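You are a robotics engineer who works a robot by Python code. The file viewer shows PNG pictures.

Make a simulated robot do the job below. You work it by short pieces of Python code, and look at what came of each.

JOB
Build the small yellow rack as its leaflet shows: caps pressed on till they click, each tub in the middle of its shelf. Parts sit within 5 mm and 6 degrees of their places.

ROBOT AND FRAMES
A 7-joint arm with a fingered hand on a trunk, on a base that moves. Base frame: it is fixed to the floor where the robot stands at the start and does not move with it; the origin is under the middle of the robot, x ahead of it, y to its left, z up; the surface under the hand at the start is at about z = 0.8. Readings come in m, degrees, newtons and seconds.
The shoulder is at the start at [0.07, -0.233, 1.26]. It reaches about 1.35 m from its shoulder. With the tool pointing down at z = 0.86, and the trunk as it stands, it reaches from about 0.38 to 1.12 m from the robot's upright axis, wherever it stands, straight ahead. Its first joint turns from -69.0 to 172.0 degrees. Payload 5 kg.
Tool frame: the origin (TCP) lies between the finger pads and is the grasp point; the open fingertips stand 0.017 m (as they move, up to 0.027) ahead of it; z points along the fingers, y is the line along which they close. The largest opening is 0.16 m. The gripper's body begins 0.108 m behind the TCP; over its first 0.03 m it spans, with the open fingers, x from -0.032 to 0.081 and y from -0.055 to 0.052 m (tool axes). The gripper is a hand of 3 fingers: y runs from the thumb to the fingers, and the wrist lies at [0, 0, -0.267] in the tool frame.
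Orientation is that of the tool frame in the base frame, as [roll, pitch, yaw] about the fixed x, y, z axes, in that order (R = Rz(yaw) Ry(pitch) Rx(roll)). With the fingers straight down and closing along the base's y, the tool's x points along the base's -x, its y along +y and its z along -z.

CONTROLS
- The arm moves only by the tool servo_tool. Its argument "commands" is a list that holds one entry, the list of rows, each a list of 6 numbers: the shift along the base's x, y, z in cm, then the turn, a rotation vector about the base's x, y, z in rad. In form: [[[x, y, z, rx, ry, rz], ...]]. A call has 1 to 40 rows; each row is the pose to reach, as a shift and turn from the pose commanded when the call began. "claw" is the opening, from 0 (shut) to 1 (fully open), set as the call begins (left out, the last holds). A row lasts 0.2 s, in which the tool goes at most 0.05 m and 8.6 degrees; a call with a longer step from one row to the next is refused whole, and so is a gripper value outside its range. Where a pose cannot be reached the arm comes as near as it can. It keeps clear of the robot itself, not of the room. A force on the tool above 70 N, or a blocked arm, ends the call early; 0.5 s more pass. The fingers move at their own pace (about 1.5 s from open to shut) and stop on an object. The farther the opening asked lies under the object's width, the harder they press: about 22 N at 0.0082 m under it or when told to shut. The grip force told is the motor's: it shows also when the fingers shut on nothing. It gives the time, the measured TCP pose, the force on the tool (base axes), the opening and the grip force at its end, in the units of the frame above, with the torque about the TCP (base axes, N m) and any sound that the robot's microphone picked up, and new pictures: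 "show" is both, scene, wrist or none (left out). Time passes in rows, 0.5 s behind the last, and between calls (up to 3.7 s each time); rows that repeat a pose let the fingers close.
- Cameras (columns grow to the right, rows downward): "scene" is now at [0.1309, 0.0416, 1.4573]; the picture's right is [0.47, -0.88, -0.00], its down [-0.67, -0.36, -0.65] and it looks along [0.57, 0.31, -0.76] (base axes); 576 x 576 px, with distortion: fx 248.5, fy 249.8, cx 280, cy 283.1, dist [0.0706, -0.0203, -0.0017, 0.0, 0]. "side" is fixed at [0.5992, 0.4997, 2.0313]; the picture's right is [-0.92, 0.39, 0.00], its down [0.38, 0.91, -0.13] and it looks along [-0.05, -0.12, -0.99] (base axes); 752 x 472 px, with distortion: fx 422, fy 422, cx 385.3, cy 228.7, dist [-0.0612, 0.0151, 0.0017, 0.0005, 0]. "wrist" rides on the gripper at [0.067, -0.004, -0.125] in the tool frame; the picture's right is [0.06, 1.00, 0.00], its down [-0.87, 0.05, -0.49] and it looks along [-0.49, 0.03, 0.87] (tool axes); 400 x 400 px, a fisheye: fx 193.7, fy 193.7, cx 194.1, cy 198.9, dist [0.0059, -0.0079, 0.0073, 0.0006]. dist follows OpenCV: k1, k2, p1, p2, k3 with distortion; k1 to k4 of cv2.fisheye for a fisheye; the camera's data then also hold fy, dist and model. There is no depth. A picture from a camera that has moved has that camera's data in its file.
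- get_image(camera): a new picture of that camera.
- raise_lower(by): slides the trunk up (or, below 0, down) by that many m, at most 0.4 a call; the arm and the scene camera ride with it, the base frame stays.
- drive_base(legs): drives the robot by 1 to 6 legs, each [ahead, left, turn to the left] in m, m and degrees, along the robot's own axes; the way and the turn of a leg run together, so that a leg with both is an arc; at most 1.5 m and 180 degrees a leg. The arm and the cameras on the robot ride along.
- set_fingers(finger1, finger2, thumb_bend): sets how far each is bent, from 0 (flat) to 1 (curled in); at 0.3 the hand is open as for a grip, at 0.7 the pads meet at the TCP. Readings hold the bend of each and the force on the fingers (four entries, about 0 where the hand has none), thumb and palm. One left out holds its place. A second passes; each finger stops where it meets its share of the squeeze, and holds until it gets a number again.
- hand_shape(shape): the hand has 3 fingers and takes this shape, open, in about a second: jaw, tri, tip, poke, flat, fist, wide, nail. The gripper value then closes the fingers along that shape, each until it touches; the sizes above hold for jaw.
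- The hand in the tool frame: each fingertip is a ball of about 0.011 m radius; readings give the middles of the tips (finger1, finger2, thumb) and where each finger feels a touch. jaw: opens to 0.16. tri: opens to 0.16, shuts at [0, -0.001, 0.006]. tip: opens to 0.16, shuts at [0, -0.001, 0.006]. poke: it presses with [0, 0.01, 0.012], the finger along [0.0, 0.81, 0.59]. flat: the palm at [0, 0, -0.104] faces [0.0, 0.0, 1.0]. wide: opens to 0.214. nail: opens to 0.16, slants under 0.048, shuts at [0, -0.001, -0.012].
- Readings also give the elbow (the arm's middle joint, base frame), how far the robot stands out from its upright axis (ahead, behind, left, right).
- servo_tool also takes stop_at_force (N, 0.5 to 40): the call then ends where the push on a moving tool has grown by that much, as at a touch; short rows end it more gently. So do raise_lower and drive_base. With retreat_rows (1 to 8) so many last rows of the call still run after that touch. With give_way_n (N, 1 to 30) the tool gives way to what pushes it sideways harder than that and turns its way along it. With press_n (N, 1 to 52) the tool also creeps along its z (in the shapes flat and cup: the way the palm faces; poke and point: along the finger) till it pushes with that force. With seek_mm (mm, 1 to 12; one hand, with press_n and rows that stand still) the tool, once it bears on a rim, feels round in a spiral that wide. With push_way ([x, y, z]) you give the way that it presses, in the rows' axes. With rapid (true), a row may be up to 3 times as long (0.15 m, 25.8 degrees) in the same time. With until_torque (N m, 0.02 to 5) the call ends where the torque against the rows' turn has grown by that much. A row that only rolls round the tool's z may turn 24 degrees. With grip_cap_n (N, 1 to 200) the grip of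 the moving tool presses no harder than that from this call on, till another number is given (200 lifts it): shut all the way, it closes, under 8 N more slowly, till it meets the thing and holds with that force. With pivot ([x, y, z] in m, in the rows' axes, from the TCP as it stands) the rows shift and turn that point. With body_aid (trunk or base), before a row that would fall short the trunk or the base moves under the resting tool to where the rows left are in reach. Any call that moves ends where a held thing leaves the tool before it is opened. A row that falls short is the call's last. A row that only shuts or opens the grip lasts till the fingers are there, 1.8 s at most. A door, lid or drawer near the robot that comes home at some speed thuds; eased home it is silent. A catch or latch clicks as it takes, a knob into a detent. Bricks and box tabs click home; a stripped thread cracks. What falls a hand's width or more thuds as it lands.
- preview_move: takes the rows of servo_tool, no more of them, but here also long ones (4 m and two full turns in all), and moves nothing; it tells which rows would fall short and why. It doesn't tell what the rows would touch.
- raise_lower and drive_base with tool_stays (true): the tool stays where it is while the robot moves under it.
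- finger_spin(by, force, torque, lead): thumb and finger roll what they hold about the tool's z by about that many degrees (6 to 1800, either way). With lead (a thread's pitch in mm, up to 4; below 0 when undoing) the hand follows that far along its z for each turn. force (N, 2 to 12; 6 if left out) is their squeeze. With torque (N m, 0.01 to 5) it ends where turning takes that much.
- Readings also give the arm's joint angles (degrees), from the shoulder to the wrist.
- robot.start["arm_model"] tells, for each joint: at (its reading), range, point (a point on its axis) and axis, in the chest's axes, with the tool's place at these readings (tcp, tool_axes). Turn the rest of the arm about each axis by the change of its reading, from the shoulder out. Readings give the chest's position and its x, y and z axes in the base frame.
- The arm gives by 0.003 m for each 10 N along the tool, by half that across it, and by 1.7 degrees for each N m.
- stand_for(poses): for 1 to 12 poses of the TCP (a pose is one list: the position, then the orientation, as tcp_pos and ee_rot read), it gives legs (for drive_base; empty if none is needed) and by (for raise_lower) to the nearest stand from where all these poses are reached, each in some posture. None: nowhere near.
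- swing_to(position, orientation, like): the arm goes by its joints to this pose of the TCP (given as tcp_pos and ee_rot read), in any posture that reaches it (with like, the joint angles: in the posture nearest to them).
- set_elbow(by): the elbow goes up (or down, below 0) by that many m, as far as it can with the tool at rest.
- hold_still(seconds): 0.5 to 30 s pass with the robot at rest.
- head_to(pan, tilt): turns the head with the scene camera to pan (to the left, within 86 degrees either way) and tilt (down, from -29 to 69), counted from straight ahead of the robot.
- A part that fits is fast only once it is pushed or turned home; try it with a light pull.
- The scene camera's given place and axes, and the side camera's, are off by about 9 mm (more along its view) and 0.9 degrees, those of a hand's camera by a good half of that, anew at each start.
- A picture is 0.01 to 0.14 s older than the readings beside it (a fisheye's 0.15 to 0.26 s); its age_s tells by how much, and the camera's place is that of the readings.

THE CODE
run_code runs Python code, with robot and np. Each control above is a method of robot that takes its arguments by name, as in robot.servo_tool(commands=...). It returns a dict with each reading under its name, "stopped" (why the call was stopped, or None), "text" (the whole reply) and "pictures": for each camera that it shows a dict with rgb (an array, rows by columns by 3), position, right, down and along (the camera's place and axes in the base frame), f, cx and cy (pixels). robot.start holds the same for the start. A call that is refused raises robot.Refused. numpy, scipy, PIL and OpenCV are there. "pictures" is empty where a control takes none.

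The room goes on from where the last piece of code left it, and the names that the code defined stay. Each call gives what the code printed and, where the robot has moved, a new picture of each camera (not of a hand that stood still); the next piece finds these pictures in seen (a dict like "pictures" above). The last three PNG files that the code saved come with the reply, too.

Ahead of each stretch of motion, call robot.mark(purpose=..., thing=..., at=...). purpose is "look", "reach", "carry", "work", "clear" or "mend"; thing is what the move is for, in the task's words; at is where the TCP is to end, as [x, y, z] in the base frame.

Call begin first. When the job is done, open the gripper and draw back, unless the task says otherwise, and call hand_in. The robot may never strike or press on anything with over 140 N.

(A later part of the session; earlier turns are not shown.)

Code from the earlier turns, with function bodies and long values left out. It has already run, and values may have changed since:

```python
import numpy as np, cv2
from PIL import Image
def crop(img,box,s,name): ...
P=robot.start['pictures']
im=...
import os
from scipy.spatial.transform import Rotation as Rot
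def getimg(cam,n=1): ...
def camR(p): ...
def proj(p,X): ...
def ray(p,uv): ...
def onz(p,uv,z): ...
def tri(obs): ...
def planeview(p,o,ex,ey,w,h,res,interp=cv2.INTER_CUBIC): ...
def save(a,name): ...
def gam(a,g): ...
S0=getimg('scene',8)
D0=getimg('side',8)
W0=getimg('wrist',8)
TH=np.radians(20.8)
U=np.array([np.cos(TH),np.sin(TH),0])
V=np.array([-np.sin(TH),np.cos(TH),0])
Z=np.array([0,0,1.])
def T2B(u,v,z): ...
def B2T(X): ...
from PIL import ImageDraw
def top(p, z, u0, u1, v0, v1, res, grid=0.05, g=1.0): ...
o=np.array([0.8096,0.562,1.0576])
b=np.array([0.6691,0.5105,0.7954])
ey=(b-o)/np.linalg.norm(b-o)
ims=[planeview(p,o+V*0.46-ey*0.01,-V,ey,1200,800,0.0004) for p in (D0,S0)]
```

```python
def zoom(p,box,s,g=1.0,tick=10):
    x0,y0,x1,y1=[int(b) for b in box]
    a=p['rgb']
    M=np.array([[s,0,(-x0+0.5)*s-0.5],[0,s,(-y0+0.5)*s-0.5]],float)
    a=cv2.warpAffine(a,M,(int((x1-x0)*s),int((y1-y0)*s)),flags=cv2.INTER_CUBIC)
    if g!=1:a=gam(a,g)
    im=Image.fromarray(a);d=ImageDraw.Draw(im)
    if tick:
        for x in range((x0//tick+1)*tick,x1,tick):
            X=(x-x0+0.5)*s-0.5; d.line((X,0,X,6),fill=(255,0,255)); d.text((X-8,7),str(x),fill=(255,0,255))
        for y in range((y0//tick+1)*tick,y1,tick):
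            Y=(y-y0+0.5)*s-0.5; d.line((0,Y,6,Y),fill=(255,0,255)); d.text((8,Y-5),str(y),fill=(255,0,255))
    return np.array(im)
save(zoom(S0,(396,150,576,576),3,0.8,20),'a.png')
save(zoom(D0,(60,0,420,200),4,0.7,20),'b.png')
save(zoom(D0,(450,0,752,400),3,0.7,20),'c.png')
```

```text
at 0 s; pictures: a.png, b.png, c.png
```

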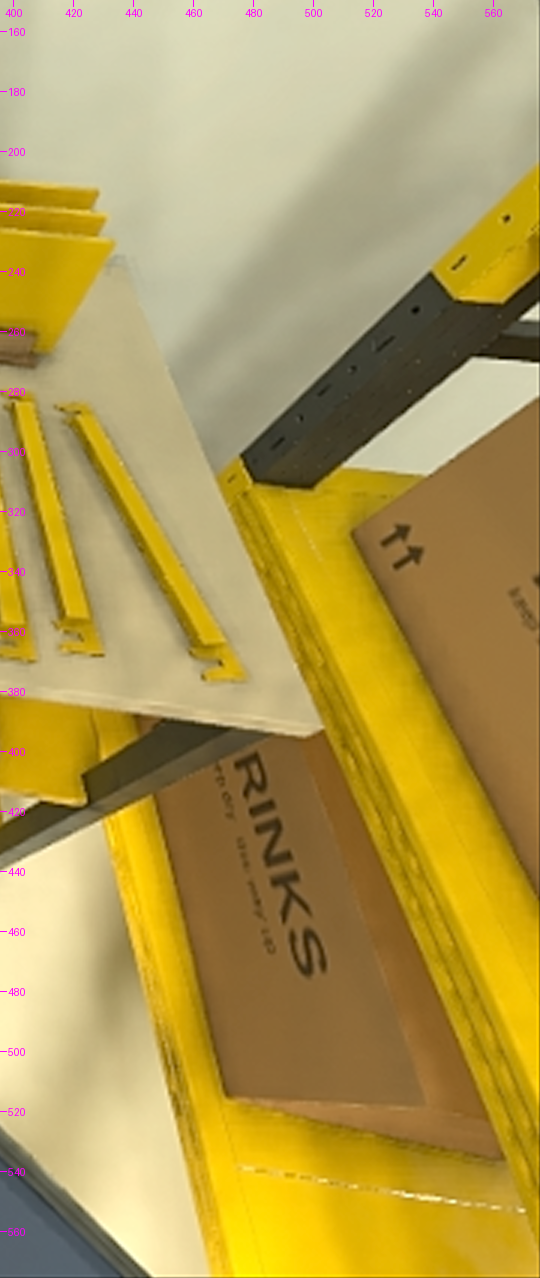

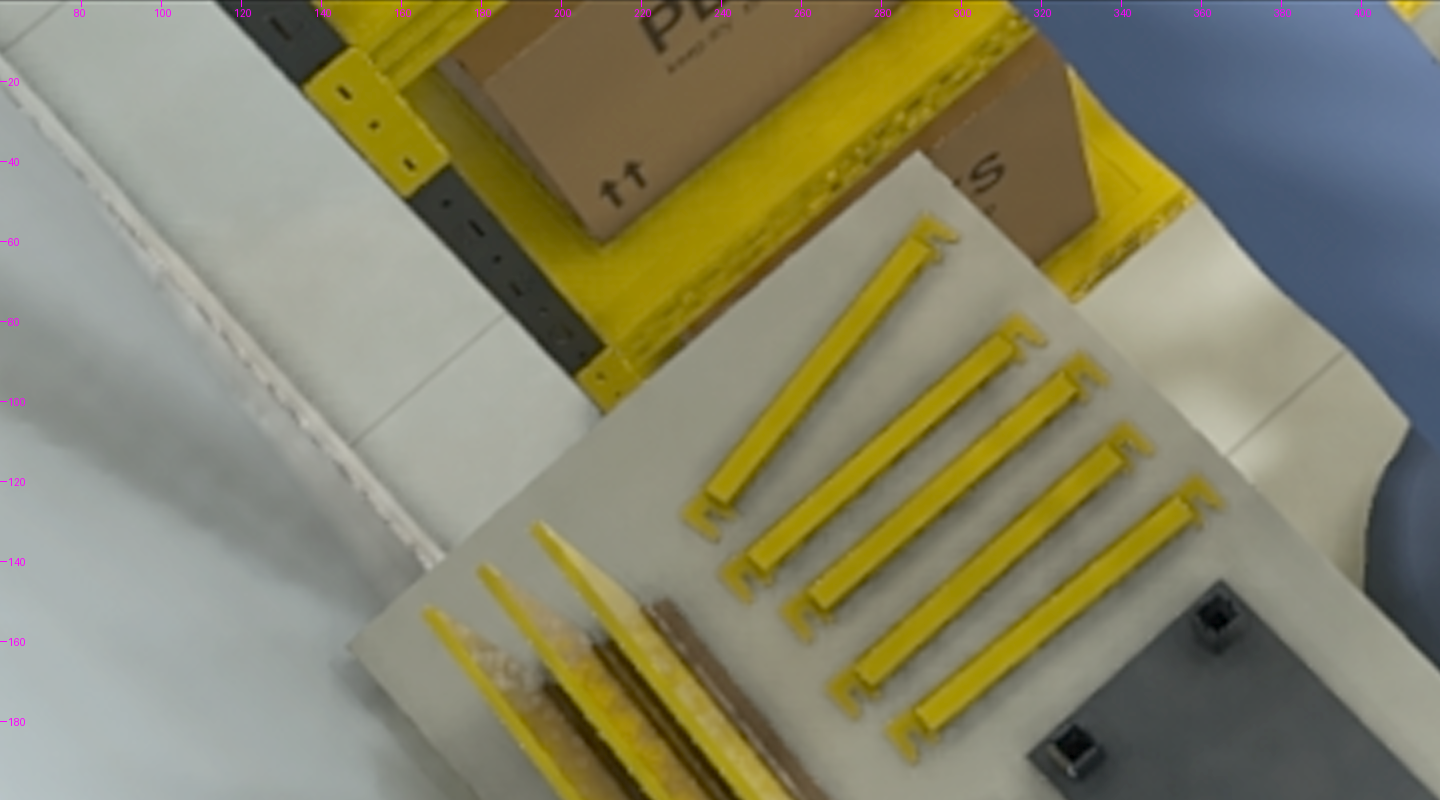

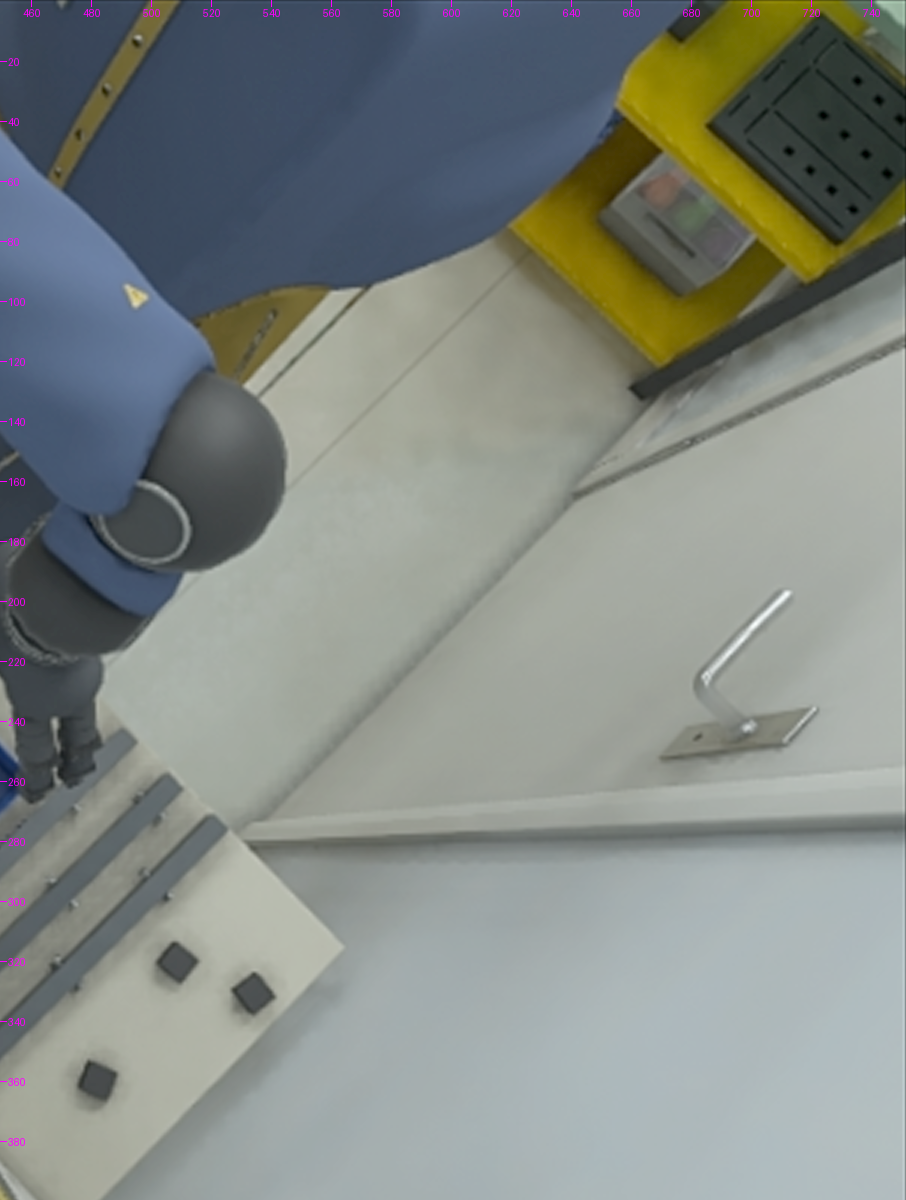

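```python
def tt(name,obs):
    X,r=tri(obs); print(name,B2T(X).round(4),[list(x) for x in r])
tt('bigrack plate lo',[(S0,(540,240)),(D0,(162,48))])
tt('bigrack plate lo2',[(S0,(547,249)),(D0,(171.5,39))])
tt('bigrack shelf',[(S0,(476,301)),(D0,(204,93))])
tt('box',[(S0,(512,328)),(D0,(209,60))])
tt('shelf1 TR',[(S0,(433.5,230)),(D0,(193.5,130.5))])
tt('shelf2 TR',[(S0,(431,221.5)),(D0,(180,141.5))])
tt('shelf3 TR',[(S0,(428.5,213))  ,(D0,(166.5,152.5))])
tt('shelf1 TL',[(S0,(349.5,221.5)),(D0,(251.5,208))])
tt('shelf3 TL',[(S0,(350,206)),(D0,(222.5,226))])
print('floor pts',B2T(onz(D0,[(60,14),(168,142),(532,277),(641,165),(662,131),(620,76),(327,75),(357,50)],0)))
print(B2T(S0['position']),B2T(D0['position']))
```

```text
bigrack plate lo [ 0.74   -0.6042  1.0147] [[np.float64(0.29), np.float64(-0.05)], [np.float64(0.11), np.float64(0.19)]]
bigrack plate lo2 [ 0.7056 -0.6048  1.015 ] [[np.float64(0.99), np.float64(-0.15)], [np.float64(0.33), np.float64(0.62)]]
bigrack shelf [ 0.7404 -0.6012  0.75  ] [[np.float64(0.14), np.float64(-0.01)], [np.float64(0.07), np.float64(0.1)]]
box [ 0.6542 -0.6848  0.7381] [[np.float64(1.62), np.float64(-0.03)], [np.float64(0.62), np.float64(1.04)]]
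shelf1 TR [ 0.829  -0.3958  0.962 ] [[np.float64(0.39), np.float64(-0.09)], [np.float64(0.25), np.float64(0.31)]]
shelf2 TR [ 0.8753 -0.3996  0.9601] [[np.float64(0.17), np.float64(-0.04)], [np.float64(0.11), np.float64(0.14)]]
shelf3 TR [ 0.9213 -0.4018  0.9606] [[np.float64(0.03), np.float64(-0.01)], [np.float64(0.02), np.float64(0.02)]]
shelf1 TL [ 0.8549 -0.1382  0.9523] [[np.float64(-2.21), np.float64(0.56)], [np.float64(-2.06), np.float64(-1.87)]]
shelf3 TL [ 0.9401 -0.1475  0.9578] [[np.float64(-0.52), np.float64(0.15)], [np.float64(-0.53), np.float64(-0.47)]]
floor pts [[ 1.0234 -2.0363  0.    ]
 [ 1.0454 -1.0286  0.    ]
 [ 0.2005  0.715   0.    ]
 [-0.614   0.7145  0.    ]
 [-0.8342  0.6717  0.    ]
 [-0.8986  0.3196  0.    ]
 [ 0.2172 -0.7296  0.    ]
 [ 0.0096 -0.7255  0.    ]]
[ 0.1371 -0.0076  1.4573] [0.7376 0.2544 2.0313]
at 0 s; pictures: none, as the robot has not moved
```

```python
AM=robot.start['arm_model']
Q0=np.array(AM['at']); QR=np.array(AM['range']); JP=np.array(AM['point']); JA=np.array(AM['axis']); JA/=np.linalg.norm(JA,axis=1,keepdims=True)
TCP0=np.array(AM['tcp']); TR0=np.array(AM['tool_axes']).T
def rotm(a,t):
    x,y,z=a;c=np.cos(t);s=np.sin(t);C=1-c
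    return np.array([[c+x*x*C,x*y*C-z*s,x*z*C+y*s],[y*x*C+z*s,c+y*y*C,y*z*C-x*s],[z*x*C-y*s,z*y*C+x*s,c+z*z*C]])
def fk(q):
    R=np.eye(3);t=np.zeros(3);pts=[];axs=[]
    for i in range(7):
        p=R@JP[i]+t;a=R@JA[i];pts.append(p);axs.append(a)
        Ri=rotm(a,np.radians(q[i]-Q0[i])); R=Ri@R; t=Ri@(t-p)+p
    return R@TCP0+t,R@TR0,np.array(pts),np.array(axs)
for q in ([0,0,0,0,0,0,0],[0,0,0,90,0,0,0],[0,30,0,90,0,0,0],[0,0,30,90,0,0,0],[0,0,0,90,0,45,0]):
    p,R,pts,axs=fk(q); print(q,p,'\n',R.T,'\n',pts[[1,3,5]],'\n',axs)
def RT(x,z):
    # tool orientation from x and z axes given in table coordinates
    x=T2B(*x);z=T2B(*z);z=z/np.linalg.norm(z);x=x-z*(x@z);x/=np.linalg.norm(x);return np.array([x,np.cross(z,x),z]).T
def eul(R): return Rot.from_matrix(R).as_euler('xyz',degrees=True)
def mat(e): return Rot.from_euler('xyz',e,degrees=True).as_matrix()
print(robot.stand_for(poses=[list(T2B(0.519,0.074,0.89))+list(eul(RT((0,1,0),(-1,0,0))))]))
print([m for m in dir(robot) if not m.startswith('_')])
```

```text
[0, 0, 0, 0, 0, 0, 0] [ 0.0703 -0.233  -1.3462] 
 [[ 0.      1.      0.0008]
 [ 1.     -0.      0.0036]
 [ 0.0036  0.0008 -1.    ]] 
 [[ 0.0654 -0.2339  0.0007]
 [ 0.1052 -0.2336 -0.5608]
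 [ 0.0694 -0.2332 -1.0795]] 
 [[ 0.     -1.     -0.0006]
 [-1.     -0.     -0.0037]
 [ 0.0037  0.0007 -1.    ]
 [-0.     -1.     -0.0007]
 [-1.     -0.     -0.0037]
 [-0.     -1.     -0.0007]
 [ 0.0036  0.0008 -1.    ]]
[0, 0, 0, 90, 0, 0, 0] [ 0.8906 -0.2336 -0.5956] 
 [[-0.      1.      0.0008]
 [-0.0036 -0.0008  1.    ]
 [ 1.      0.      0.0036]] 
 [[ 0.0654 -0.2339  0.0007]
 [ 0.1052 -0.2336 -0.5608]
 [ 0.6238 -0.2335 -0.5966]] 
 [[ 0.     -1.     -0.0006]
 [-1.     -0.     -0.0037]
 [ 0.0037  0.0007 -1.    ]
 [-0.     -1.     -0.0007]
 [ 0.0037  0.0007 -1.    ]
 [-0.     -1.     -0.0008]
 [ 1.      0.      0.0036]]
[0, 30, 0, 90, 0, 0, 0] [ 0.8903 -0.5333 -0.5155] 
 [[ 0.0018  0.8664 -0.4993]
 [-0.0031  0.4993  0.8664]
 [ 1.     -0.      0.0036]] 
 [[ 0.0654 -0.2339  0.0007]
 [ 0.1049 -0.5145 -0.4857]
 [ 0.6236 -0.5332 -0.5165]] 
 [[ 0.     -1.     -0.0006]
 [-1.     -0.     -0.0037]
 [ 0.0032 -0.4994 -0.8664]
 [-0.0019 -0.8664  0.4993]
 [ 0.0032 -0.4994 -0.8664]
 [-0.0019 -0.8664  0.4993]
 [ 1.     -0.      0.0036]]
[0, 0, 30, 90, 0, 0, 0] [ 0.7803 -0.6451 -0.5963] 
 [[ 0.5     0.8661  0.0025]
 [-0.0037 -0.0008  1.    ]
 [ 0.8661 -0.5     0.0028]] 
 [[ 0.0654 -0.2339  0.0007]
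 [ 0.1001 -0.2525 -0.5608]
 [ 0.5494 -0.5116 -0.597 ]] 
 [[ 0.     -1.     -0.0006]
 [-1.     -0.     -0.0037]
 [ 0.0037  0.0007 -1.    ]
 [-0.5    -0.866  -0.0025]
 [ 0.0037  0.0007 -1.    ]
 [-0.5    -0.866  -0.0026]
 [ 0.866  -0.5     0.0028]]
[0, 0, 0, 90, 0, 45, 0] [ 0.8118 -0.2337 -0.4073] 
 [[-0.      1.      0.0007]
 [-0.7097 -0.0005  0.7045]
 [ 0.7046 -0.0005  0.7097]] 
 [[ 0.0654 -0.2339  0.0007]
 [ 0.1052 -0.2336 -0.5608]
 [ 0.6238 -0.2335 -0.5966]] 
 [[ 0.     -1.     -0.0006]
 [-1.     -0.     -0.0037]
 [ 0.0037  0.0007 -1.    ]
 [-0.     -1.     -0.0007]
 [ 0.0037  0.0007 -1.    ]
 [-0.     -1.     -0.0008]
 [ 0.7045 -0.0005  0.7097]]
{'stopped': None, 'text': 'legs: [[0.075, 0.075, 0.0]]\nby: 0.0', 'legs': [[0.075, 0.075, 0.0]], 'by': 0.0, 'pictures': {}}
['Refused', 'start']
at 0 s; pictures: scene, wrist, side
```

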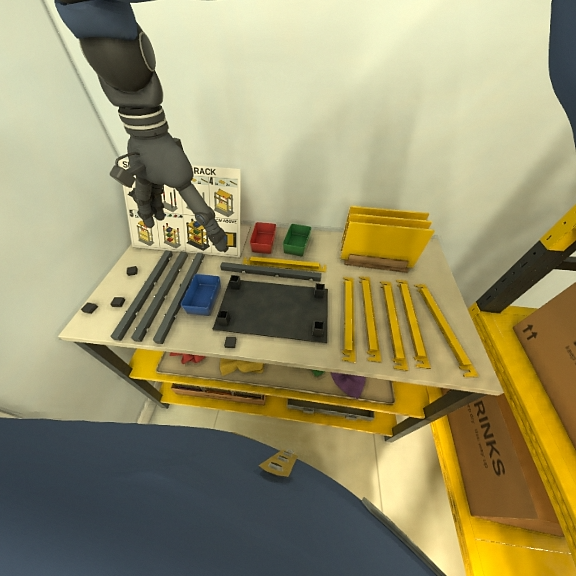

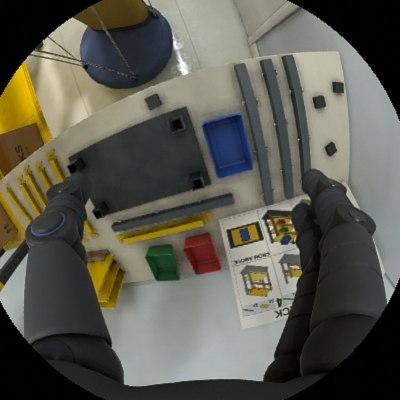

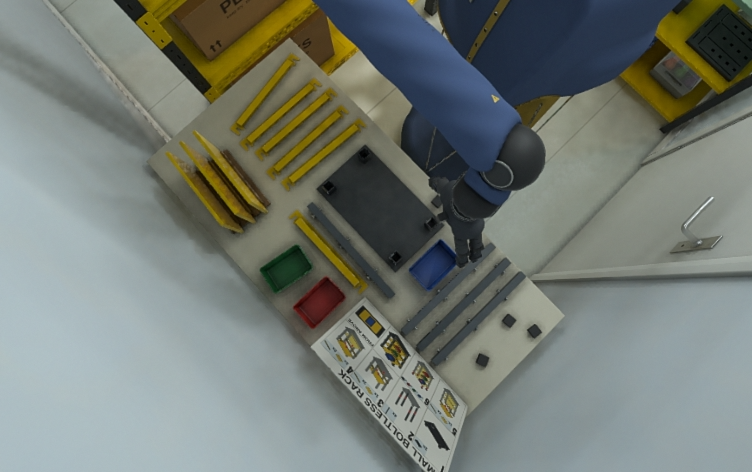

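```python
def rotvec(R): return Rot.from_matrix(R).as_rotvec()
def jac(p,pts,axs): return np.vstack([np.cross(axs,p-pts).T,axs.T])
def chestT(u,v,head,z):  # stand in table coords -> (pos,R)
    return T2B(u,v,z),rotm(Z,np.radians(head)+TH)
def ik(P,R,q,ch,it=60,marg=1.0):
    cp,cR=ch; P=cR.T@(P-cp); R=cR.T@R; q=np.array(q,float)
    lo=QR[:,0]+marg;hi=QR[:,1]-marg
    for k in range(it):
        p,Rq,pts,axs=fk(q); e=np.r_[P-p,0.3*rotvec(R@Rq.T)]
        if np.linalg.norm(e)<2e-4: return q,True
        J=jac(p,pts,axs); J[3:]*=0.3
        n=np.linalg.norm(e); ee=e*min(1,0.15/n)
        free=np.ones(7,bool)
        for _ in range(3):
            Jf=J*free; dq=np.degrees(Jf.T@np.linalg.solve(Jf@Jf.T+1e-4*np.eye(6),ee))
            bad=((q+dq<lo)&(q<=lo+1e-6))|((q+dq>hi)&(q>=hi-1e-6))
            if not bad.any():break
            free&=~bad
        q=np.clip(q+dq,lo,hi)
    return q,False
def armpts(q,ch):
    p,R,pts,axs=fk(q); cp,cR=ch
    return B2T(pts@cR.T+cp),B2T(cR@p+cp)
ZT=0.79
BOX={'table':((0.42,1.02),(-0.53,0.68),(0,ZT)),'big':((-1.2,0.745),(-1.2,-0.595),(0,2.2)),'wallb':((1.035,2),(-3,3),(0,3)),'walll':((-2,2),(0.705,2),(0,3)),
     'leaf1':((0.80,1.0),(0.23,0.68),(0,0.88)),'leaf2':((0.85,1.0),(0.23,0.68),(0,0.97)),'leaf3':((0.90,1.0),(0.23,0.68),(0,1.07)),'stand':((0.81,0.96),(-0.405,-0.145),(0,0.965)),'tubs':((0.845,0.98),(-0.04,0.2),(0,0.845))}
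def boxd(X,b):
    b=np.array(b); d=np.maximum(b[:,0]-X,X-b[:,1]); return np.linalg.norm(np.maximum(d,0),axis=-1)+np.minimum(d.max(-1),0)
def armclear(q,ch,extra={}):
    pts,tcp=armpts(q,ch); S=[];r=[]
    for a,b,ra,rb in ((pts[1],pts[3],0.09,0.08),(pts[3],pts[4],0.075,0.052),(pts[4],pts[5],0.052,0.052),(pts[5],pts[5]+(tcp-pts[5])*0.55,0.052,0.05)):
        for t in np.linspace(0,1,12): S.append(a+(b-a)*t); r.append(ra+(rb-ra)*t)
    S=np.array(S);r=np.array(r); best=(9,'')
    for n,b in {**BOX,**extra}.items():
        d=(boxd(S,b)-r).min()
        if d<best[0]:best=(round(float(d),3),n)
    c=B2T(ch[0]); m=S[:,2]<c[2]+0.35; m[:8]=False
    if m.any():
        d=(np.hypot(S[m,0]-c[0],S[m,1]-c[1])-r[m]-0.2).min()
        if d<best[0]:best=(round(float(d),3),'self')
    return best
rng=np.random.default_rng(0)
def sols(P,R,ch,n=25,extra={}):
    out=[]
    for i in range(n):
        q=np.array([rng.uniform(0,140),rng.uniform(-10,90),rng.uniform(-120,30),rng.uniform(30,120),rng.uniform(-60,60),rng.uniform(-80,80),rng.uniform(-150,150)])
        q,ok=ik(P,R,q,ch,40)
        if ok:
            c=armclear(q,ch,extra); m=np.minimum(q-QR[:,0],QR[:,1]-q).min()
            out.append((min(m,25)+min(c[0],0.04)*500-(100 if c[0]<0 else 0),m,c,q))
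    out.sort(key=lambda a:-a[0]); return out
c25,s25=np.cos(np.radians(25)),np.sin(np.radians(25))
KEY={'P1':((0.62,0.385,0.805),(1,0,0),(0,0,-1)),'P2':((0.6,0.448,0.805),(-1,0,0),(0,0,-1)),'P3':((0.6,0.507,0.805),(1,0,0),(0,0,-1)),'P4':((0.742,0.115,0.805),(0,-1,0),(0,0,-1)),
 'insBL':((0.663,0.216,0.97),(0,0,1),(0,1,0)),'insFL':((0.519,0.216,0.97),(0,0,1),(0,1,0)),'insBR':((0.663,-0.07,0.97),(0,0,1),(0,1,0)),'insFR':((0.519,-0.07,0.97),(0,0,1),(0,1,0)),
 'bk1a':((0.663,0.074,0.885),(0,-1,0),(1,0,0)),'bk1b':((0.663,0.074,0.885),(0,1,0),(1,0,0)),'bk3a':((0.663,0.074,1.19),(0,-1,0),(1,0,0)),
 'fr1a':((0.519,0.074,0.885),(0,-1,0),(-1,0,0)),'fr1b':((0.519,0.074,0.885),(0,1,0),(-1,0,0)),'fr3a':((0.50,0.074,1.19),(0,-1,0),(-1,0,0)),
 'beam5':((0.6,-0.44,0.805),(-1,0,0),(0,0,-1)),
 'shL':((0.93,-0.17,0.88),(0,-s25,c25),(0,-c25,-s25)),'shR':((0.93,-0.38,0.89),(0,1,1),(0,1,-1)),
 'shplR':((0.59,-0.03,0.90),(-1,0,0),(0,1,0)),'shplL':((0.59,0.18,0.90),(-1,0,0),(0,-1,0)),
 'tubin':((0.55,0.074,0.94),(0,0,1),(c25,0,-s25)),'cap':((0.52,0.65,0.80),(0,-1,0),(0,0,-1))}
import time
CH0=(np.array([0.0053,0.0008,1.2592]),np.eye(3))
t0=time.time()
for k,(p,x,z) in KEY.items():
    s=sols(T2B(*p),RT(x,z),CH0,16)
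    print(k,len(s),(round(s[0][1]),s[0][2],s[0][3].round(0),armpts(s[0][3],CH0)[0][3].round(2)) if s else None)
print(time.time()-t0)
```

```text
P1 0 None
P2 0 None
P3 0 None
P4 6 (7, (0.08, 'tubs'), array([  91.,  -16., -104.,   74.,  -76.,    5.,  -21.]), array([ 0.55, -0.25,  1.26]))
insBL 7 (31, (0.03, 'table'), array([ 45.,   8., -61.,  96., -43.,  17., 135.]), array([ 0.35, -0.43,  0.87]))
insFL 7 (29, (0.041, 'table'), array([ 34.,  13., -60., 115., -43.,   6., 137.]), array([ 0.26, -0.45,  0.81]))
insBR 8 (6, (0.031, 'big'), array([ 35.,  15., -28.,  95., -78.,  25., 124.]), array([ 0.26, -0.48,  0.83]))
insFR 8 (4, (0.035, 'big'), array([ 21.,  19., -21., 115., -80.,  23., 131.]), array([ 0.14, -0.48,  0.77]))
bk1a 5 (4, (0.043, 'table'), array([  93.,  -17., -138.,  115.,   -1., -111.,  -40.]), array([ 0.55, -0.25,  1.26]))
bk1b 15 (1, (0.043, 'table'), array([  78.,   -7., -120.,  114.,  -45., -114.,  159.]), array([ 0.52, -0.34,  1.13]))
bk3a 14 (7, (0.087, 'big'), array([  88.,    2.,  -95.,  130.,  -12., -108.,  -74.]), array([ 0.51, -0.43,  1.24]))
fr1a 9 (2, (0.02, 'tubs'), array([  91.,  -21., -140.,   67.,   -1.,  113.,   39.]), array([ 0.55, -0.22,  1.24]))
fr1b 5 (1, (0.02, 'tubs'), array([  87.,  -17., -135.,   67.,   11.,  114., -124.]), array([ 0.54, -0.25,  1.21]))
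fr3a 6 (2, (0.138, 'big'), array([  94.,   -3., -102.,   85.,   -0.,  113.,   77.]), array([ 0.53, -0.38,  1.29]))
beam5 5 (19, (-0.164, 'big'), array([ 107.,   34., -128.,  109.,  -59.,    5.,   50.]), array([ 0.32, -0.68,  1.38]))
shL 0 None
shR 7 (16, (0.011, 'stand'), array([  90.,    5., -122.,   25.,  -68.,   74.,   99.]), array([ 0.5 , -0.46,  1.24]))
shplR 12 (14, (0.015, 'big'), array([ 28.,  20., -35., 102., -70.,  24.,  32.]), array([ 0.18, -0.5 ,  0.8 ]))
shplL 0 None
tubin 9 (4, (0.06, 'self'), array([  63.,    4., -100.,  133.,  -12., -111., -168.]), array([ 0.45, -0.42,  1.  ]))
cap 0 None
4.429111480712891
at 0 s; pictures: none, as the robot has not moved
```

```python
import os; print(os.cpu_count())
# vectorised IK over many seeds
def rotmB(a,t):
    x,y,z=a[...,0],a[...,1],a[...,2];c=np.cos(t);s=np.sin(t);C=1-c
    return np.stack([np.stack([c+x*x*C,x*y*C-z*s,x*z*C+y*s],-1),np.stack([y*x*C+z*s,c+y*y*C,y*z*C-x*s],-1),np.stack([z*x*C-y*s,z*y*C+x*s,c+z*z*C],-1)],-2)
def fkB(q):
    n=len(q);R=np.tile(np.eye(3),(n,1,1));t=np.zeros((n,3));pts=[];axs=[]
    for i in range(7):
        p=R@JP[i]+t;a=R@JA[i];pts.append(p);axs.append(a)
        Ri=rotmB(a,np.radians(q[:,i]-Q0[i])); R=Ri@R; t=np.einsum('nij,nj->ni',Ri,t-p)+p
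    return R@TCP0+t,R@TR0,np.stack(pts,1),np.stack(axs,1)
def ikB(P,R,q,it=40,marg=1.0,center=0.0):
    lo=QR[:,0]+marg;hi=QR[:,1]-marg;q=np.clip(q,lo,hi)
    for k in range(it):
        p,Rq,pts,axs=fkB(q); e=np.concatenate([P-p,0.3*Rot.from_matrix(R@Rq.transpose(0,2,1)).as_rotvec()],1)
        n=np.linalg.norm(e,axis=1)
        if k==it-1: break
        J=np.concatenate([np.cross(axs,p[:,None]-pts),0.3*axs],2).transpose(0,2,1)
        ee=e*np.minimum(1,0.15/np.maximum(n,1e-9))[:,None]; free=np.ones(q.shape,bool)
        for _ in range(2):
            Jf=J*free[:,None]; dq=np.degrees(np.einsum('nji,nj->ni',Jf,np.linalg.solve(Jf@Jf.transpose(0,2,1)+1e-4*np.eye(6),ee[...,None])[...,0]))
            free&=~(((q+dq<lo)&(q<=lo+1e-6))|((q+dq>hi)&(q>=hi-1e-6)))
        q=np.clip(q+dq,lo,hi)
    return q,n<5e-4
def clearB(q,cp,cR,extra={}):
    p,R,pts,axs=fkB(q); pts=B2T(pts@cR.T+cp); tcp=B2T(p@cR.T+cp); S=[];r=[]
    for a,b,ra,rb in ((pts[:,1],pts[:,3],0.09,0.08),(pts[:,3],pts[:,4],0.075,0.052),(pts[:,4],pts[:,5],0.052,0.052),(pts[:,5],pts[:,5]+(tcp-pts[:,5])*0.55,0.052,0.05)):
        for t in np.linspace(0,1,10): S.append(a+(b-a)*t); r.append(ra+(rb-ra)*t)
    S=np.stack(S,1);r=np.array(r); names=[];D=[]
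    for n,b in {**BOX,**extra}.items(): names.append(n); D.append((boxd(S,b)-r).min(1))
    c=B2T(cp); d=np.hypot(S[...,0]-c[0],S[...,1]-c[1])-r-0.19; d[:,:8]=1; d[S[...,2]>c[2]+0.4]=1
    names.append('self');D.append(d.min(1)); D=np.array(D)
    return D.min(0),[names[i] for i in D.argmin(0)]
def seeds(n): return rng.uniform([-20,-15,-140,20,-70,-100,-160],[140,90,30,130,70,100,160],(n,7))
def evalstand(ch,keys,n=24,extra={}):
    cp,cR=ch; P=np.repeat([cR.T@(T2B(*KEY[k][0])-cp) for k in keys],n,0); R=np.repeat([cR.T@RT(*KEY[k][1:]) for k in keys],n,0)
    q,ok=ikB(P,R,seeds(len(P)),30); c,nm=clearB(q,cp,cR,extra); m=np.minimum(q-QR[:,0],QR[:,1]-q).min(1)
    sc=np.where(ok,np.minimum(m,20)+np.minimum(c,0.02)*300-6-30*(c<0),-50).reshape(len(keys),n); i=sc.argmax(1)+np.arange(len(keys))*n
    return sc.max(1),q[i],c[i],[nm[j] for j in i]
keys=list(KEY); res=[]; t0=time.time()
for u in (-0.08,0.0,0.08):
  for v in (0.1,0.2,0.3):
    for h in (0,25,50):
      sc=np.array([evalstand(chestT(u,v,h,z),keys,16)[0] for z in (1.2,1.4)])
      res.append(((u,v,h),sc))
print(time.time()-t0); print(' '*16,' '.join('%5s'%k for k in keys))
for s,sc in res: print('%16s'%str(s),' '.join('%5d'%x for x in sc.max(0)))
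```

```text
2
7.232147455215454
                    P1    P2    P3    P4 insBL insFL insBR insFR  bk1a  bk1b  bk3a  fr1a  fr1b  fr3a beam5   shL   shR shplR shplL tubin   cap
 (-0.08, 0.1, 0)    13     7     2    20    20    20     5    10     5    20    12     0     1     1    14     7     5    17   -50    13   -50
(-0.08, 0.1, 25)    20    20    20    15    20    20     9     1     8    20   -50     4     4     6    17     9    17    20   -50     2     9
(-0.08, 0.1, 50)    20    14    20    19    20    20     3    14     2    20   -50     4     9    13    20    20    17     3   -50   -50    14
 (-0.08, 0.2, 0)    20    15    11    20    20    20    17     4    10    20     8   -50   -50   -50    17    12   -50    20   -50    10   -50
(-0.08, 0.2, 25)    20    17    20    16    20    20    20    20     8    20   -50   -50   -50     4    20    10     3    20   -50     1    12
(-0.08, 0.2, 50)    20    19    20    20    20    20     7     5     2    20   -50    11     3     6    20    18     8    16   -50   -50     8
 (-0.08, 0.3, 0)    20    11    16    16    20    20    20    20    17    20     6   -50   -50   -50    19    14   -50    20   -50     8     3
(-0.08, 0.3, 25)    20    20    19    18    20    20    20    20     8    20   -50   -50   -50     3    20    20   -50    20   -50     1    14
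(-0.08, 0.3, 50)    15    18    13    20    16    12    15     6    11    14   -50     2     7     9    20    19   -50    10   -50   -50     3
   (0.0, 0.1, 0)    10     8     3    20    20    20     1   -39    10    20     4     7     7     8    17   -50    17     8   -50     2   -50
  (0.0, 0.1, 25)    20    20    20    15    20    19    16     6     2    20   -50     4     5    11    14     5     6    18   -50   -50     9
  (0.0, 0.1, 50)    20    18    20    20    20    14    11    12   -50    14   -50    13    12    18    20    20    16    19   -50   -50    14
   (0.0, 0.2, 0)    20    17    12    18    20    20    20    12     6    20   -50     2     2     3    20   -50     8    19   -50     3   -50
  (0.0, 0.2, 25)    20    20    20    15    20    19    20    19     3    14   -50     1     1     3    20    10    17    20   -50   -50    14
  (0.0, 0.2, 50)    19    13    19    20    20    17     9     4     8    17   -50    11     0    12    20    17    17    13   -50   -50    13
   (0.0, 0.3, 0)    20    20    19    15    20    20    20    20    11    20   -50   -50   -50   -50    20     5     1    20   -50     2     3
  (0.0, 0.3, 25)    20    20    20    20    20    20    20    20    12    20   -50     0     0     1    20    13     9    20   -50   -50    14
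  (0.0, 0.3, 50)    18    19    17    20    17     8    10     3     9     9   -50     5     7    12    20    11     4     6   -50   -50    14
  (0.08, 0.1, 0)    12     8     3    20    20    20   -32     1   -40   -27   -50     3     4    13     6   -50   -33    18   -50   -50   -50
 (0.08, 0.1, 25)    20    20    20    14    20    13     3     4   -50   -31   -50     7     9    17    13     4     1    19   -50   -50     5
 (0.08, 0.1, 50)    14    18    20    19    19     9     9     7   -50   -30   -50     8     5    14    20    16    17    13   -50   -50    14
  (0.08, 0.2, 0)    17    16    11    20    20    20    20    10   -50    18   -50     3     2     6    14   -50    17    20   -50   -50   -50
 (0.08, 0.2, 25)    19    20    20    20    20    13    20    20   -50    15   -50     2     1    10    20     7    17    20   -50   -50    14
 (0.08, 0.2, 50)    16    17    15    17    18    12     7     4     0    12   -50     3    13    13    20     2    17     6   -50   -50    14
  (0.08, 0.3, 0)    20    20    19    18    20    20    20    20     6    20   -50   -50   -50   -50    20     0     4    20   -50   -50     1
 (0.08, 0.3, 25)    20    20    18    20    20    16    20    18     2    16   -50   -50   -50     1    20    -2    13    20   -50   -50    14
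 (0.08, 0.3, 50)    11    12    17    18    11     2     1     1     1     7   -50    12     3     9    20    14    17     6   -50   -50     9
at 0 s; pictures: none, as the robot has not moved
```

```python
KEY['bk3b']=((0.675,0.074,1.19),(0,1,0),(1,0,0)); KEY['fr3b']=((0.50,0.074,1.19),(0,1,0),(-1,0,0))
KEY['bk2a']=((0.675,0.074,1.005),(0,-1,0),(1,0,0));KEY['bk2b']=((0.675,0.074,1.005),(0,1,0),(1,0,0))
KEY['shplR3']=((0.59,-0.03,1.19),(-1,0,0),(0,1,0))
for k in ('shplL','insFL','insBL','P2','P1'): KEY.pop(k)
keys=list(KEY); res=[]; t0=time.time()
zs=(1.1,1.26,1.42,1.54)
for u in (-0.25,-0.15,-0.05):
  for v in (0.1,0.2):
    for h in (20,35,50):
      sc=np.array([evalstand(chestT(u,v,h,z),keys,40)[0] for z in zs])
      res.append(((u,v,h),sc))
print(time.time()-t0); print(' '*16,' '.join('%6s'%k for k in keys))
for s,sc in res: print('%16s'%str(s),' '.join('%4d/%d'%(x,i) for x,i in zip(sc.max(0),sc.argmax(0))))
r=robot.preview_move(commands=[[[5,0,0,0,0,0]]]); print(r)
```

```text
26.875438690185547
                     P3     P4  insBR  insFR   bk1a   bk1b   bk3a   fr1a   fr1b   fr3a  beam5    shL    shR  shplR  tubin    cap   bk3b   fr3b   bk2a   bk2b shplR3
(-0.25, 0.1, 20)   17/0   20/2   20/2   20/3   20/3   20/0   17/2  -50/0  -50/0  -50/0   20/0   20/0  -50/0   20/0   20/2   -1/0   20/2  -50/0   18/0   20/1   20/0
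(-0.25, 0.1, 35)   20/2   20/1   20/1   20/2   20/3   20/1   13/2  -50/0  -50/0  -50/0   20/0   20/0  -50/0   20/0   20/3   14/1   20/3  -50/0   13/3   20/2   20/1
(-0.25, 0.1, 50)   20/3   20/0   20/1   19/3   20/3   20/1   10/2  -50/0  -50/0  -50/0   20/0   20/0  -50/0   20/0   20/3   14/3   20/3  -50/0   15/3   20/2   20/1
(-0.25, 0.2, 20)   20/1   20/2   20/0   20/0   20/2   20/1   14/3  -50/0  -50/0  -50/0   20/0   20/0  -50/0   20/0   20/3   13/0   20/2  -50/0   20/3   20/1   20/0
(-0.25, 0.2, 35)   20/1   20/1   20/0   20/0   20/3   20/1   12/3  -50/0  -50/0  -50/0   20/0   20/0  -50/0   20/0   20/3   14/2   20/3  -50/0   18/3   20/2   20/0
(-0.25, 0.2, 50)   20/2   20/0   20/0   13/1   20/2   20/1   15/3  -50/0  -50/0  -50/0   20/0   20/0  -50/0   20/0   20/3   14/3   19/3  -50/0   20/3   20/2   20/0
(-0.15, 0.1, 20)   20/2   20/2   20/3   15/2   16/3   20/1   11/2  -50/0  -50/0    1/3   20/0   20/2    5/1   20/2   20/3    4/0   20/3    1/3   13/1   20/2   20/2
(-0.15, 0.1, 35)   20/2   20/2   20/3   20/2   14/3   20/2    4/2    2/0    2/0    5/2   20/0   20/2   17/0   20/0   20/3   14/3   15/3    3/2    8/3   20/2   20/2
(-0.15, 0.1, 50)   20/2   20/0   20/2   17/0   15/3   20/2    1/3    5/0    4/0    7/2   20/0   20/0   17/1   20/0   18/3   14/3   10/3    7/2    9/3   20/3   20/0
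(-0.15, 0.2, 20)   20/2   20/2   20/1   20/0   20/3   20/2    8/2  -50/0  -50/0  -50/0   20/0   20/2  -50/0   20/0   20/3   14/0   18/3  -50/0   15/3   20/2   20/0
(-0.15, 0.2, 35)   20/2   20/2   20/0   19/3   20/3   20/2    2/2    1/0    1/0    2/2   20/1   20/0  -50/0   20/0   19/3   14/3   13/3    3/2   12/3   20/3   20/0
(-0.15, 0.2, 50)   20/2   20/1   17/3    9/1   20/3   20/2    4/3    4/0    4/0    6/3   20/0   20/0  -50/0   20/3   17/3   14/1   10/3    6/2   17/3   20/3   20/2
(-0.05, 0.1, 20)   20/0   20/1   17/2   16/3   11/3   20/2    9/3    7/0    6/0    8/2   20/1   15/3   17/3   20/3   10/3    5/0   12/3    7/0    4/1   20/3   14/2
(-0.05, 0.1, 35)   20/0   20/2   19/2   17/3    9/3   20/2    2/3    5/3    8/0    9/2   20/1   20/3   17/3   20/1    8/3   14/3    6/3   12/2    1/3   20/3   19/2
(-0.05, 0.1, 50)   20/2   20/0   17/2   15/1    5/3   20/2    1/3   15/0   15/0   17/2   20/0   20/0   17/3   20/3   11/3   14/2    2/3   17/2    3/3   20/3   19/2
(-0.05, 0.2, 20)   20/0   20/3   20/2   20/2   15/3   20/2  -41/3    1/0    0/0    1/2   20/0   16/3   14/2   20/0   16/3   14/0    9/3    4/2    8/3   20/3   20/0
(-0.05, 0.2, 35)   20/1   20/0   20/0   16/0   17/3   20/2  -50/0    7/0    9/0   11/2   20/0   20/2   17/2   20/0   14/3   14/1    4/3    6/2    9/3   20/3   20/0
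(-0.05, 0.2, 50)   20/2   20/0   12/3   10/1   17/3   20/2  -50/0   12/0    7/0   14/2   20/0   20/0   17/2   17/0   12/3   14/1    2/3   14/2   12/3   20/3   15/0
{'stopped': None, 'text': 'every row is in reach\nfingertips at the last pose, as now bent (base frame): [[0.44, 0.514, 1.126], [0.47, 0.514, 1.126], [0.455, 0.332, 1.128]]', 'every row is in reach': '', 'fingertips at the last pose, as now bent (base frame)': [[0.44, 0.514, 1.126], [0.47, 0.514, 1.126], [0.455, 0.332, 1.128]], 'pictures': {}}
at 0 s; pictures: scene, wrist, side
```

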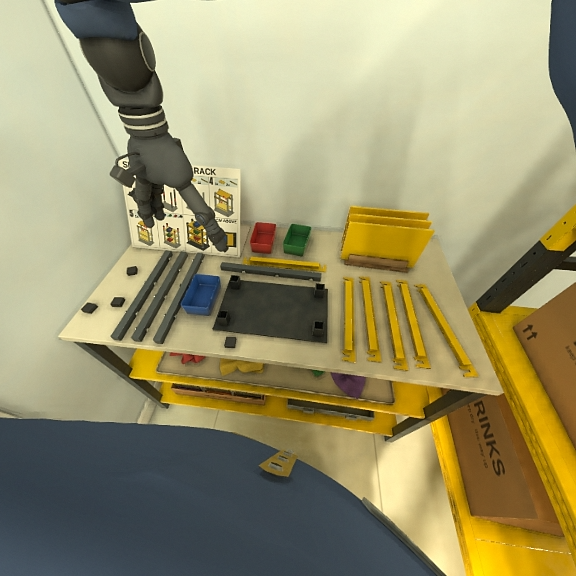

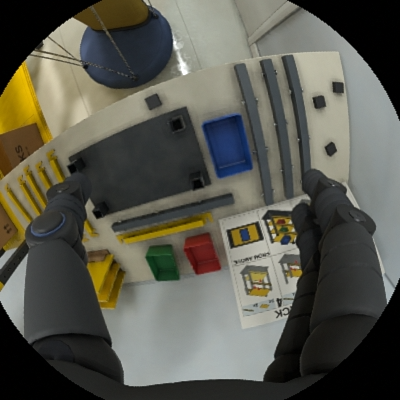

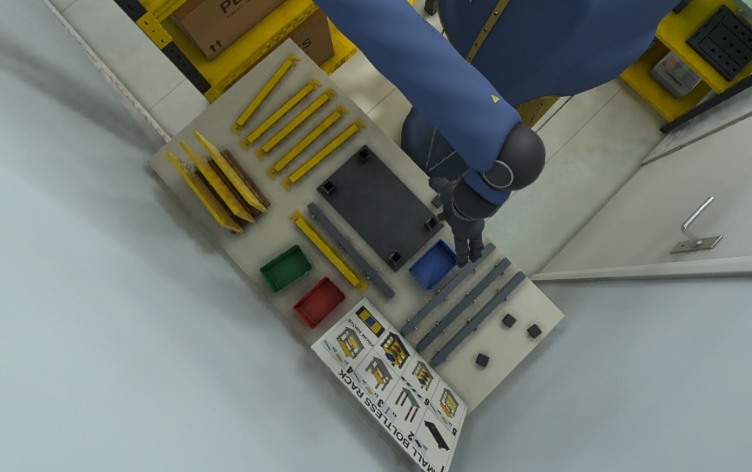

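```python
LOG=[]
def st(r,full=False):
    global CUR
    CUR=r; LOG.append({k:v for k,v in r.items() if k!='pictures'})
    if full: print(r['text']); return r
    p=B2T(np.array(r['tcp_pos']))
    print('t',r.get('time_s'),'tcpT',p.round(4),'rot',r['ee_rot'],'F',B2T(np.array(r['wrist_force'])).round(1),'M',B2T(np.array(r['torque'])).round(2),'w',r['width'],'g',r['grip_force'],'q',r['joint angles'],'chz',r['chest position'][2],'stopped',r['stopped'])
    for k in r:
        if 'sound' in k or 'heard' in k or 'mean' in k: print('  ',k,r[k])
    return r
robot.mark(purpose='reach',thing='posts of the rack',at=[0.4074,0.4251,1.1323])
r=st(robot.drive_base(legs=[[-0.057,0.133,55.8]],tool_stays=True),True)
r=st(robot.head_to(pan=-30,tilt=50),True)
S1=getimg('scene',8); D1=getimg('side',8); W1=getimg('wrist',8)
```

```text
time_s: 8.2
tcp_pos: [0.4081, 0.4209, 1.1324]
ee_rot: [179.7, -0.2, 180.0]
wrist_force: [0.2, 0.5, 0.9]
torque: [-0.03, 0.0, -0.03]
width: 0.1599
grip_force: 0.0
shape: jaw
bend: [0.3, 0.3, 0.3]
finger forces: [0.0, 0.1, 0.0, 0.0, 0.0, 0.0]
fingertips: [[0.0154, 0.0906, 0.0064], [-0.0153, 0.0898, 0.006], [-0.0006, -0.0919, 0.0042]]
joint angles: [129.3, 48.2, -106.6, 129.7, -84.0, 28.0, 134.7]
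elbow: [0.6274, 0.0524, 1.5071]
trunk travel left (down, up): [-0.65, 0.29]
robot x, y, heading: [-0.1091, 0.0877, 55.6]
stands out: [0.667, 0.28, 0.28, 0.723]
chest position: [-0.1033, 0.0877, 1.2599]
chest axes: [[0.5669, 0.8238, -0.0033], [-0.8237, 0.5669, 0.0042], [0.0054, 0.0003, 1.0]]
head pan, tilt: [28.3, 49.4]
time_s: 9.9
tcp_pos: [0.4082, 0.4212, 1.1321]
ee_rot: [179.8, -0.2, 180.0]
wrist_force: [-0.2, 0.3, 0.0]
torque: [0.0, -0.01, -0.01]
width: 0.1599
grip_force: 0.0
shape: jaw
bend: [0.3, 0.3, 0.3]
finger forces: [0.1, 0.1, 0.1, 0.0, 0.0, 0.0]
fingertips: [[0.0154, 0.0906, 0.0064], [-0.0153, 0.0898, 0.006], [-0.0006, -0.0919, 0.0042]]
joint angles: [129.3, 48.2, -106.6, 129.7, -84.0, 28.0, 134.8]
elbow: [0.6297, 0.0498, 1.5066]
trunk travel left (down, up): [-0.65, 0.29]
robot x, y, heading: [-0.1091, 0.0876, 55.6]
stands out: [0.667, 0.28, 0.28, 0.723]
chest position: [-0.103, 0.0879, 1.2599]
chest axes: [[0.5671, 0.8237, -0.0035], [-0.8237, 0.5671, 0.0043], [0.0056, 0.0005, 1.0]]
head pan, tilt: [-29.9, 50.0]
at 10 s; pictures: scene, wrist, side
```

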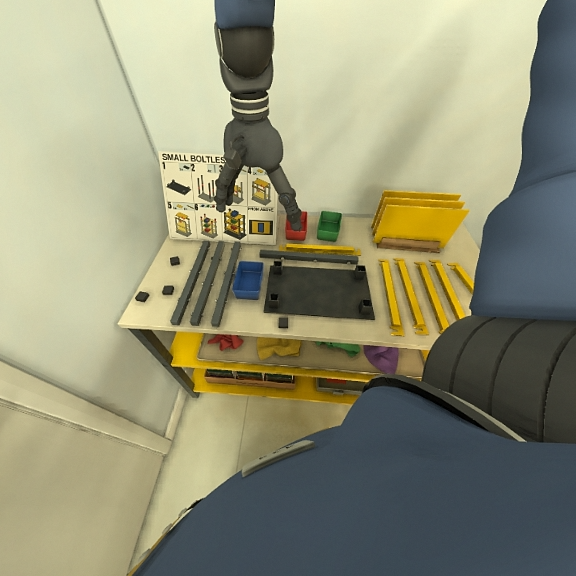

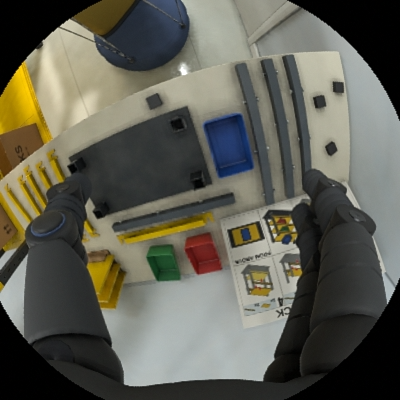

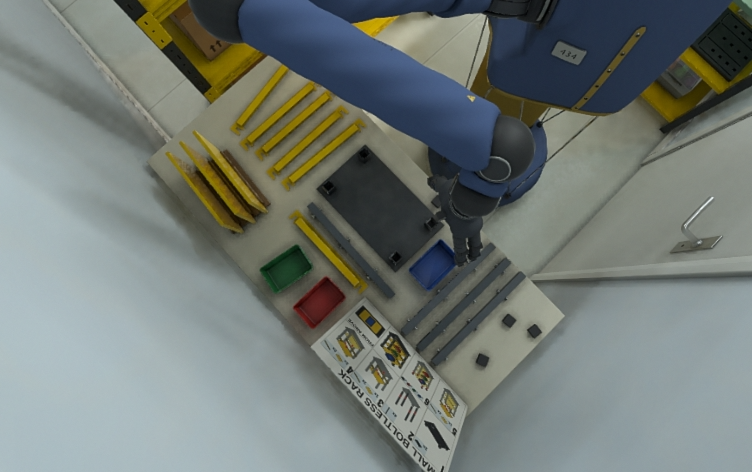

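```python
RTB=np.array([U,V,Z]).T   # table -> base
PR={}; SG={}
def par(n,v,s): PR[n]=float(v); SG[n]=(float(v),float(s))
for c,(s1,s2) in {'scene':(0.009,0.016),'side':(0.009,0.016),'wrist':(0.005,0.009)}.items():
    for i in range(6): par(f'{c}{i}',0,s1 if i<3 else s2)
par('zt',0.79,0.02)
def obj(n,u,v,yaw): par(n+'u',u,0.02);par(n+'v',v,0.02);par(n+'a',np.radians(yaw),0.05)
obj('tab',0.718,0.074,0); par('tabL',0.6,0.01);par('tabW',1.2,0.01)
obj('base',0.591,0.074,0); par('baseL',0.2,0.005);par('baseW',0.342,0.005);par('baseH',0.006,0.002)
par('su',0.072,0.004);par('sv',0.1425,0.004);par('sW',0.028,0.003);par('sH',0.046,0.006)
par('pL',0.36,0.005);par('pW',0.02,0.002)
obj('P1',0.609,0.384,0);obj('P2',0.609,0.447,180);obj('P3',0.607,0.505,0);obj('P4',0.742,0.108,-91.2)
par('bL',0.305,0.004);par('bB',0.26,0.004);par('bH',0.02,0.002);par('bD',0.02,0.003)
for n,a in {'B1':(0.6,-0.160,-2.6),'B2':(0.611,-0.222,0),'B3':(0.598,-0.291,-0.5),'B4':(0.611,-0.349,0),'B5':(0.602,-0.434,9.7),'B6':(0.795,0.065,-90)}.items(): obj(n,*a)
par('cW',0.028,0.003);par('cH',0.016,0.004)
for n,a in {'C1':(0.686,0.597,22),'C2':(0.551,0.571,3),'C3':(0.519,0.642,-4),'C4':(0.456,0.181,3)}.items(): obj(n,*a)
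def Rz(a): c,s=np.cos(a),np.sin(a); return np.array([[c,-s,0],[s,c,0],[0,0,1.]])
def model0(P):
    B={}; zt=P['zt']
    def add(name,o,loc,dim):
        R=Rz(P[o+'a']); B[name]=(np.array([P[o+'u'],P[o+'v'],zt])+R@np.array(loc),R,np.array(dim)/2)
    add('tab','tab',(0,0,-0.01),(P['tabL'],P['tabW'],0.02))
    add('base','base',(0,0,P['baseH']/2),(P['baseL'],P['baseW'],P['baseH']))
    for n,a,b in (('sFL',-1,1),('sBL',1,1),('sFR',-1,-1),('sBR',1,-1)):
        add(n,'base',(a*P['su'],b*P['sv'],P['sH']/2),(P['sW'],P['sW'],P['sH']))
    for i in '1234':
        add('P'+i,'P'+i,(0,0,P['pW']/2),(P['pL'],P['pW'],P['pW'])); add('C'+i,'C'+i,(0,0,P['cH']/2),(P['cW'],P['cW'],P['cH']))
    for i in '123456': add('B'+i,'B'+i,(0,0,P['bD']/2),(P['bB'],P['bH'],P['bD']))
    return B
def cal(p,P=None,nuis=True):
    P=PR if P is None else P; c=p['cam']; d=np.array([P[f'{c}{i}'] for i in range(6)])
    if nuis and 'id' in p and f"{p['id']}_0" in P: d=d+np.array([P[f"{p['id']}_{i}"] for i in range(6)])
    if '_R' not in p: p['_R']=camR(p)
    R=p['_R']; q={k:v for k,v in p.items() if k!='_R'}; q['position']=p['position']+R.T@d[:3]
    R2=Rot.from_rotvec(d[3:]).as_matrix().T@R; q['right'],q['down'],q['along']=R2; return q
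def projT(p,X): return proj(p,np.asarray(X)@RTB.T)
def occluded(o,X,B,eps=0.0008):
    d=X-o; L=np.linalg.norm(d,axis=1); occ=np.zeros(len(X),bool)
    for n,(c,R,h) in B.items():
        ol=(o-c)@R; dl=d@R; hh=np.maximum(h-eps*0.3,1e-4)
        with np.errstate(divide='ignore',invalid='ignore'):
            t1=(-hh-ol)/dl;t2=(hh-ol)/dl
        tn=np.minimum(t1,t2).max(1);tf=np.maximum(t1,t2).min(1)
        occ|=(tn<tf)&(tn<1-eps/L)&(tf>0)
    return occ
def edges(p,B,names=None,crease=True,step=2.0,trim=1.5):
    o=B2T(p['position']); out=[]
    for n,(c,R,h) in B.items():
        if names is not None and n not in names: continue
        ol=(o-c)@R
        for ax in range(3):
            a,b=[i for i in range(3) if i!=ax]
            for sa in(-1,1):
                for sb in(-1,1):
                    va=sa*ol[a]>h[a]; vb=sb*ol[b]>h[b]
                    if not(va or vb): continue
                    if va and vb and not crease: continue
                    l0=np.zeros(3);l0[a]=sa;l0[b]=sb; e=np.zeros(3);e[ax]=1
                    ts=np.linspace(-1,1,9); Xs=c+((l0+ts[:,None]*e)*h)@R.T
                    if ((Xs@RTB.T-p['position'])@p['along']).max()<0.01: continue
                    Lp=min(np.linalg.norm(np.diff(projT(p,Xs),axis=0),axis=1).sum(),1500)
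                    if Lp<2*trim+1: continue
                    m=int(min(max(2,(Lp-2*trim)/step),60)); t=np.linspace(-1+2*trim/Lp,1-2*trim/Lp,m)
                    out.append((n,l0+t[:,None]*e,e,va and vb))
    res=[]
    if not out: return res
    Xall=np.vstack([B[n][0]+(l*B[n][2])@B[n][1].T for n,l,e,cr in out]); occ=occluded(o,Xall,B); uv=projT(p,Xall)
    H,W=p['rgb'].shape[:2]; dd=(Xall@RTB.T-p['position']); cosang=dd@p['along']/np.linalg.norm(dd,axis=1)
    ok=~occ&(uv[:,0]>4)&(uv[:,0]<W-5)&(uv[:,1]>4)&(uv[:,1]<H-5)&(cosang>(0.43 if p['model']=='fisheye' else 0.5))
    if 'mask' in p:
        ii=np.clip(np.round(np.nan_to_num(uv)).astype(int),0,[W-1,H-1]); ok&=p['mask'][ii[:,1],ii[:,0]]==0
    k=0
    for n,l,e,cr in out:
        m=ok[k:k+len(l)];k+=len(l)
        if m.any(): res.append((n,l[m],e,cr))
    return res
def overlay(p,B,box,s,g=1.0,names=None,P=None,col=(255,0,255),tick=10):
    q=cal(p,P); im=Image.fromarray(zoom(p,box,s,g,tick)); d=ImageDraw.Draw(im)
    for n,l,e,cr in edges(q,B,names,True,1.0,0.01):
        c,R,h=B[n]; uv=(projT(q,c+(l*h)@R.T)-np.array(box[:2])+0.5)*s-0.5
        for x,y in uv: d.ellipse((x-0.8,y-0.8,x+0.8,y+0.8),fill=(0,255,255) if cr else col)
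    return np.array(im)
PICS={}
def reg(name,p,polys=[],st_=0.0003,sr=0.0012):
    p['id']=name; PICS[name]=p; m=np.zeros(p['rgb'].shape[:2],np.uint8)
    for pl in polys: cv2.fillPoly(m,[np.array(pl,np.int32)],1)
    p['mask']=m
    if p['cam']!='side':
        for i in range(6): par(f'{name}_{i}',0,st_ if i<3 else sr)
HANDW=[[(15,400),(18,230),(42,182),(80,166),(97,185),(92,260),(118,345),(130,400)],[(255,400),(285,205),(305,162),(350,178),(382,220),(395,400)],[(0,375),(400,375),(400,400),(0,400)]]
reg('S0',S0,[[(60,0),(145,0),(200,170),(235,250),(215,258),(130,230),(105,170)]]); reg('S1',S1,[[(210,0),(280,0),(310,230),(210,215)],[(465,300),(495,230),(576,0),(576,576),(300,576),(420,350)]])
reg('D0',D0,[[(310,0),(560,0),(560,190),(490,235),(488,265),(455,272),(425,180),(400,120)]]); reg('W0',W0,HANDW); reg('W1',W1,HANDW)
B=model0(PR)
save(overlay(S1,B,(110,200,490,350),4),'a.png'); save(overlay(W0,B,(40,40,360,290),4),'b.png')
```

```text
at 10 s; pictures: a.png, b.png
```

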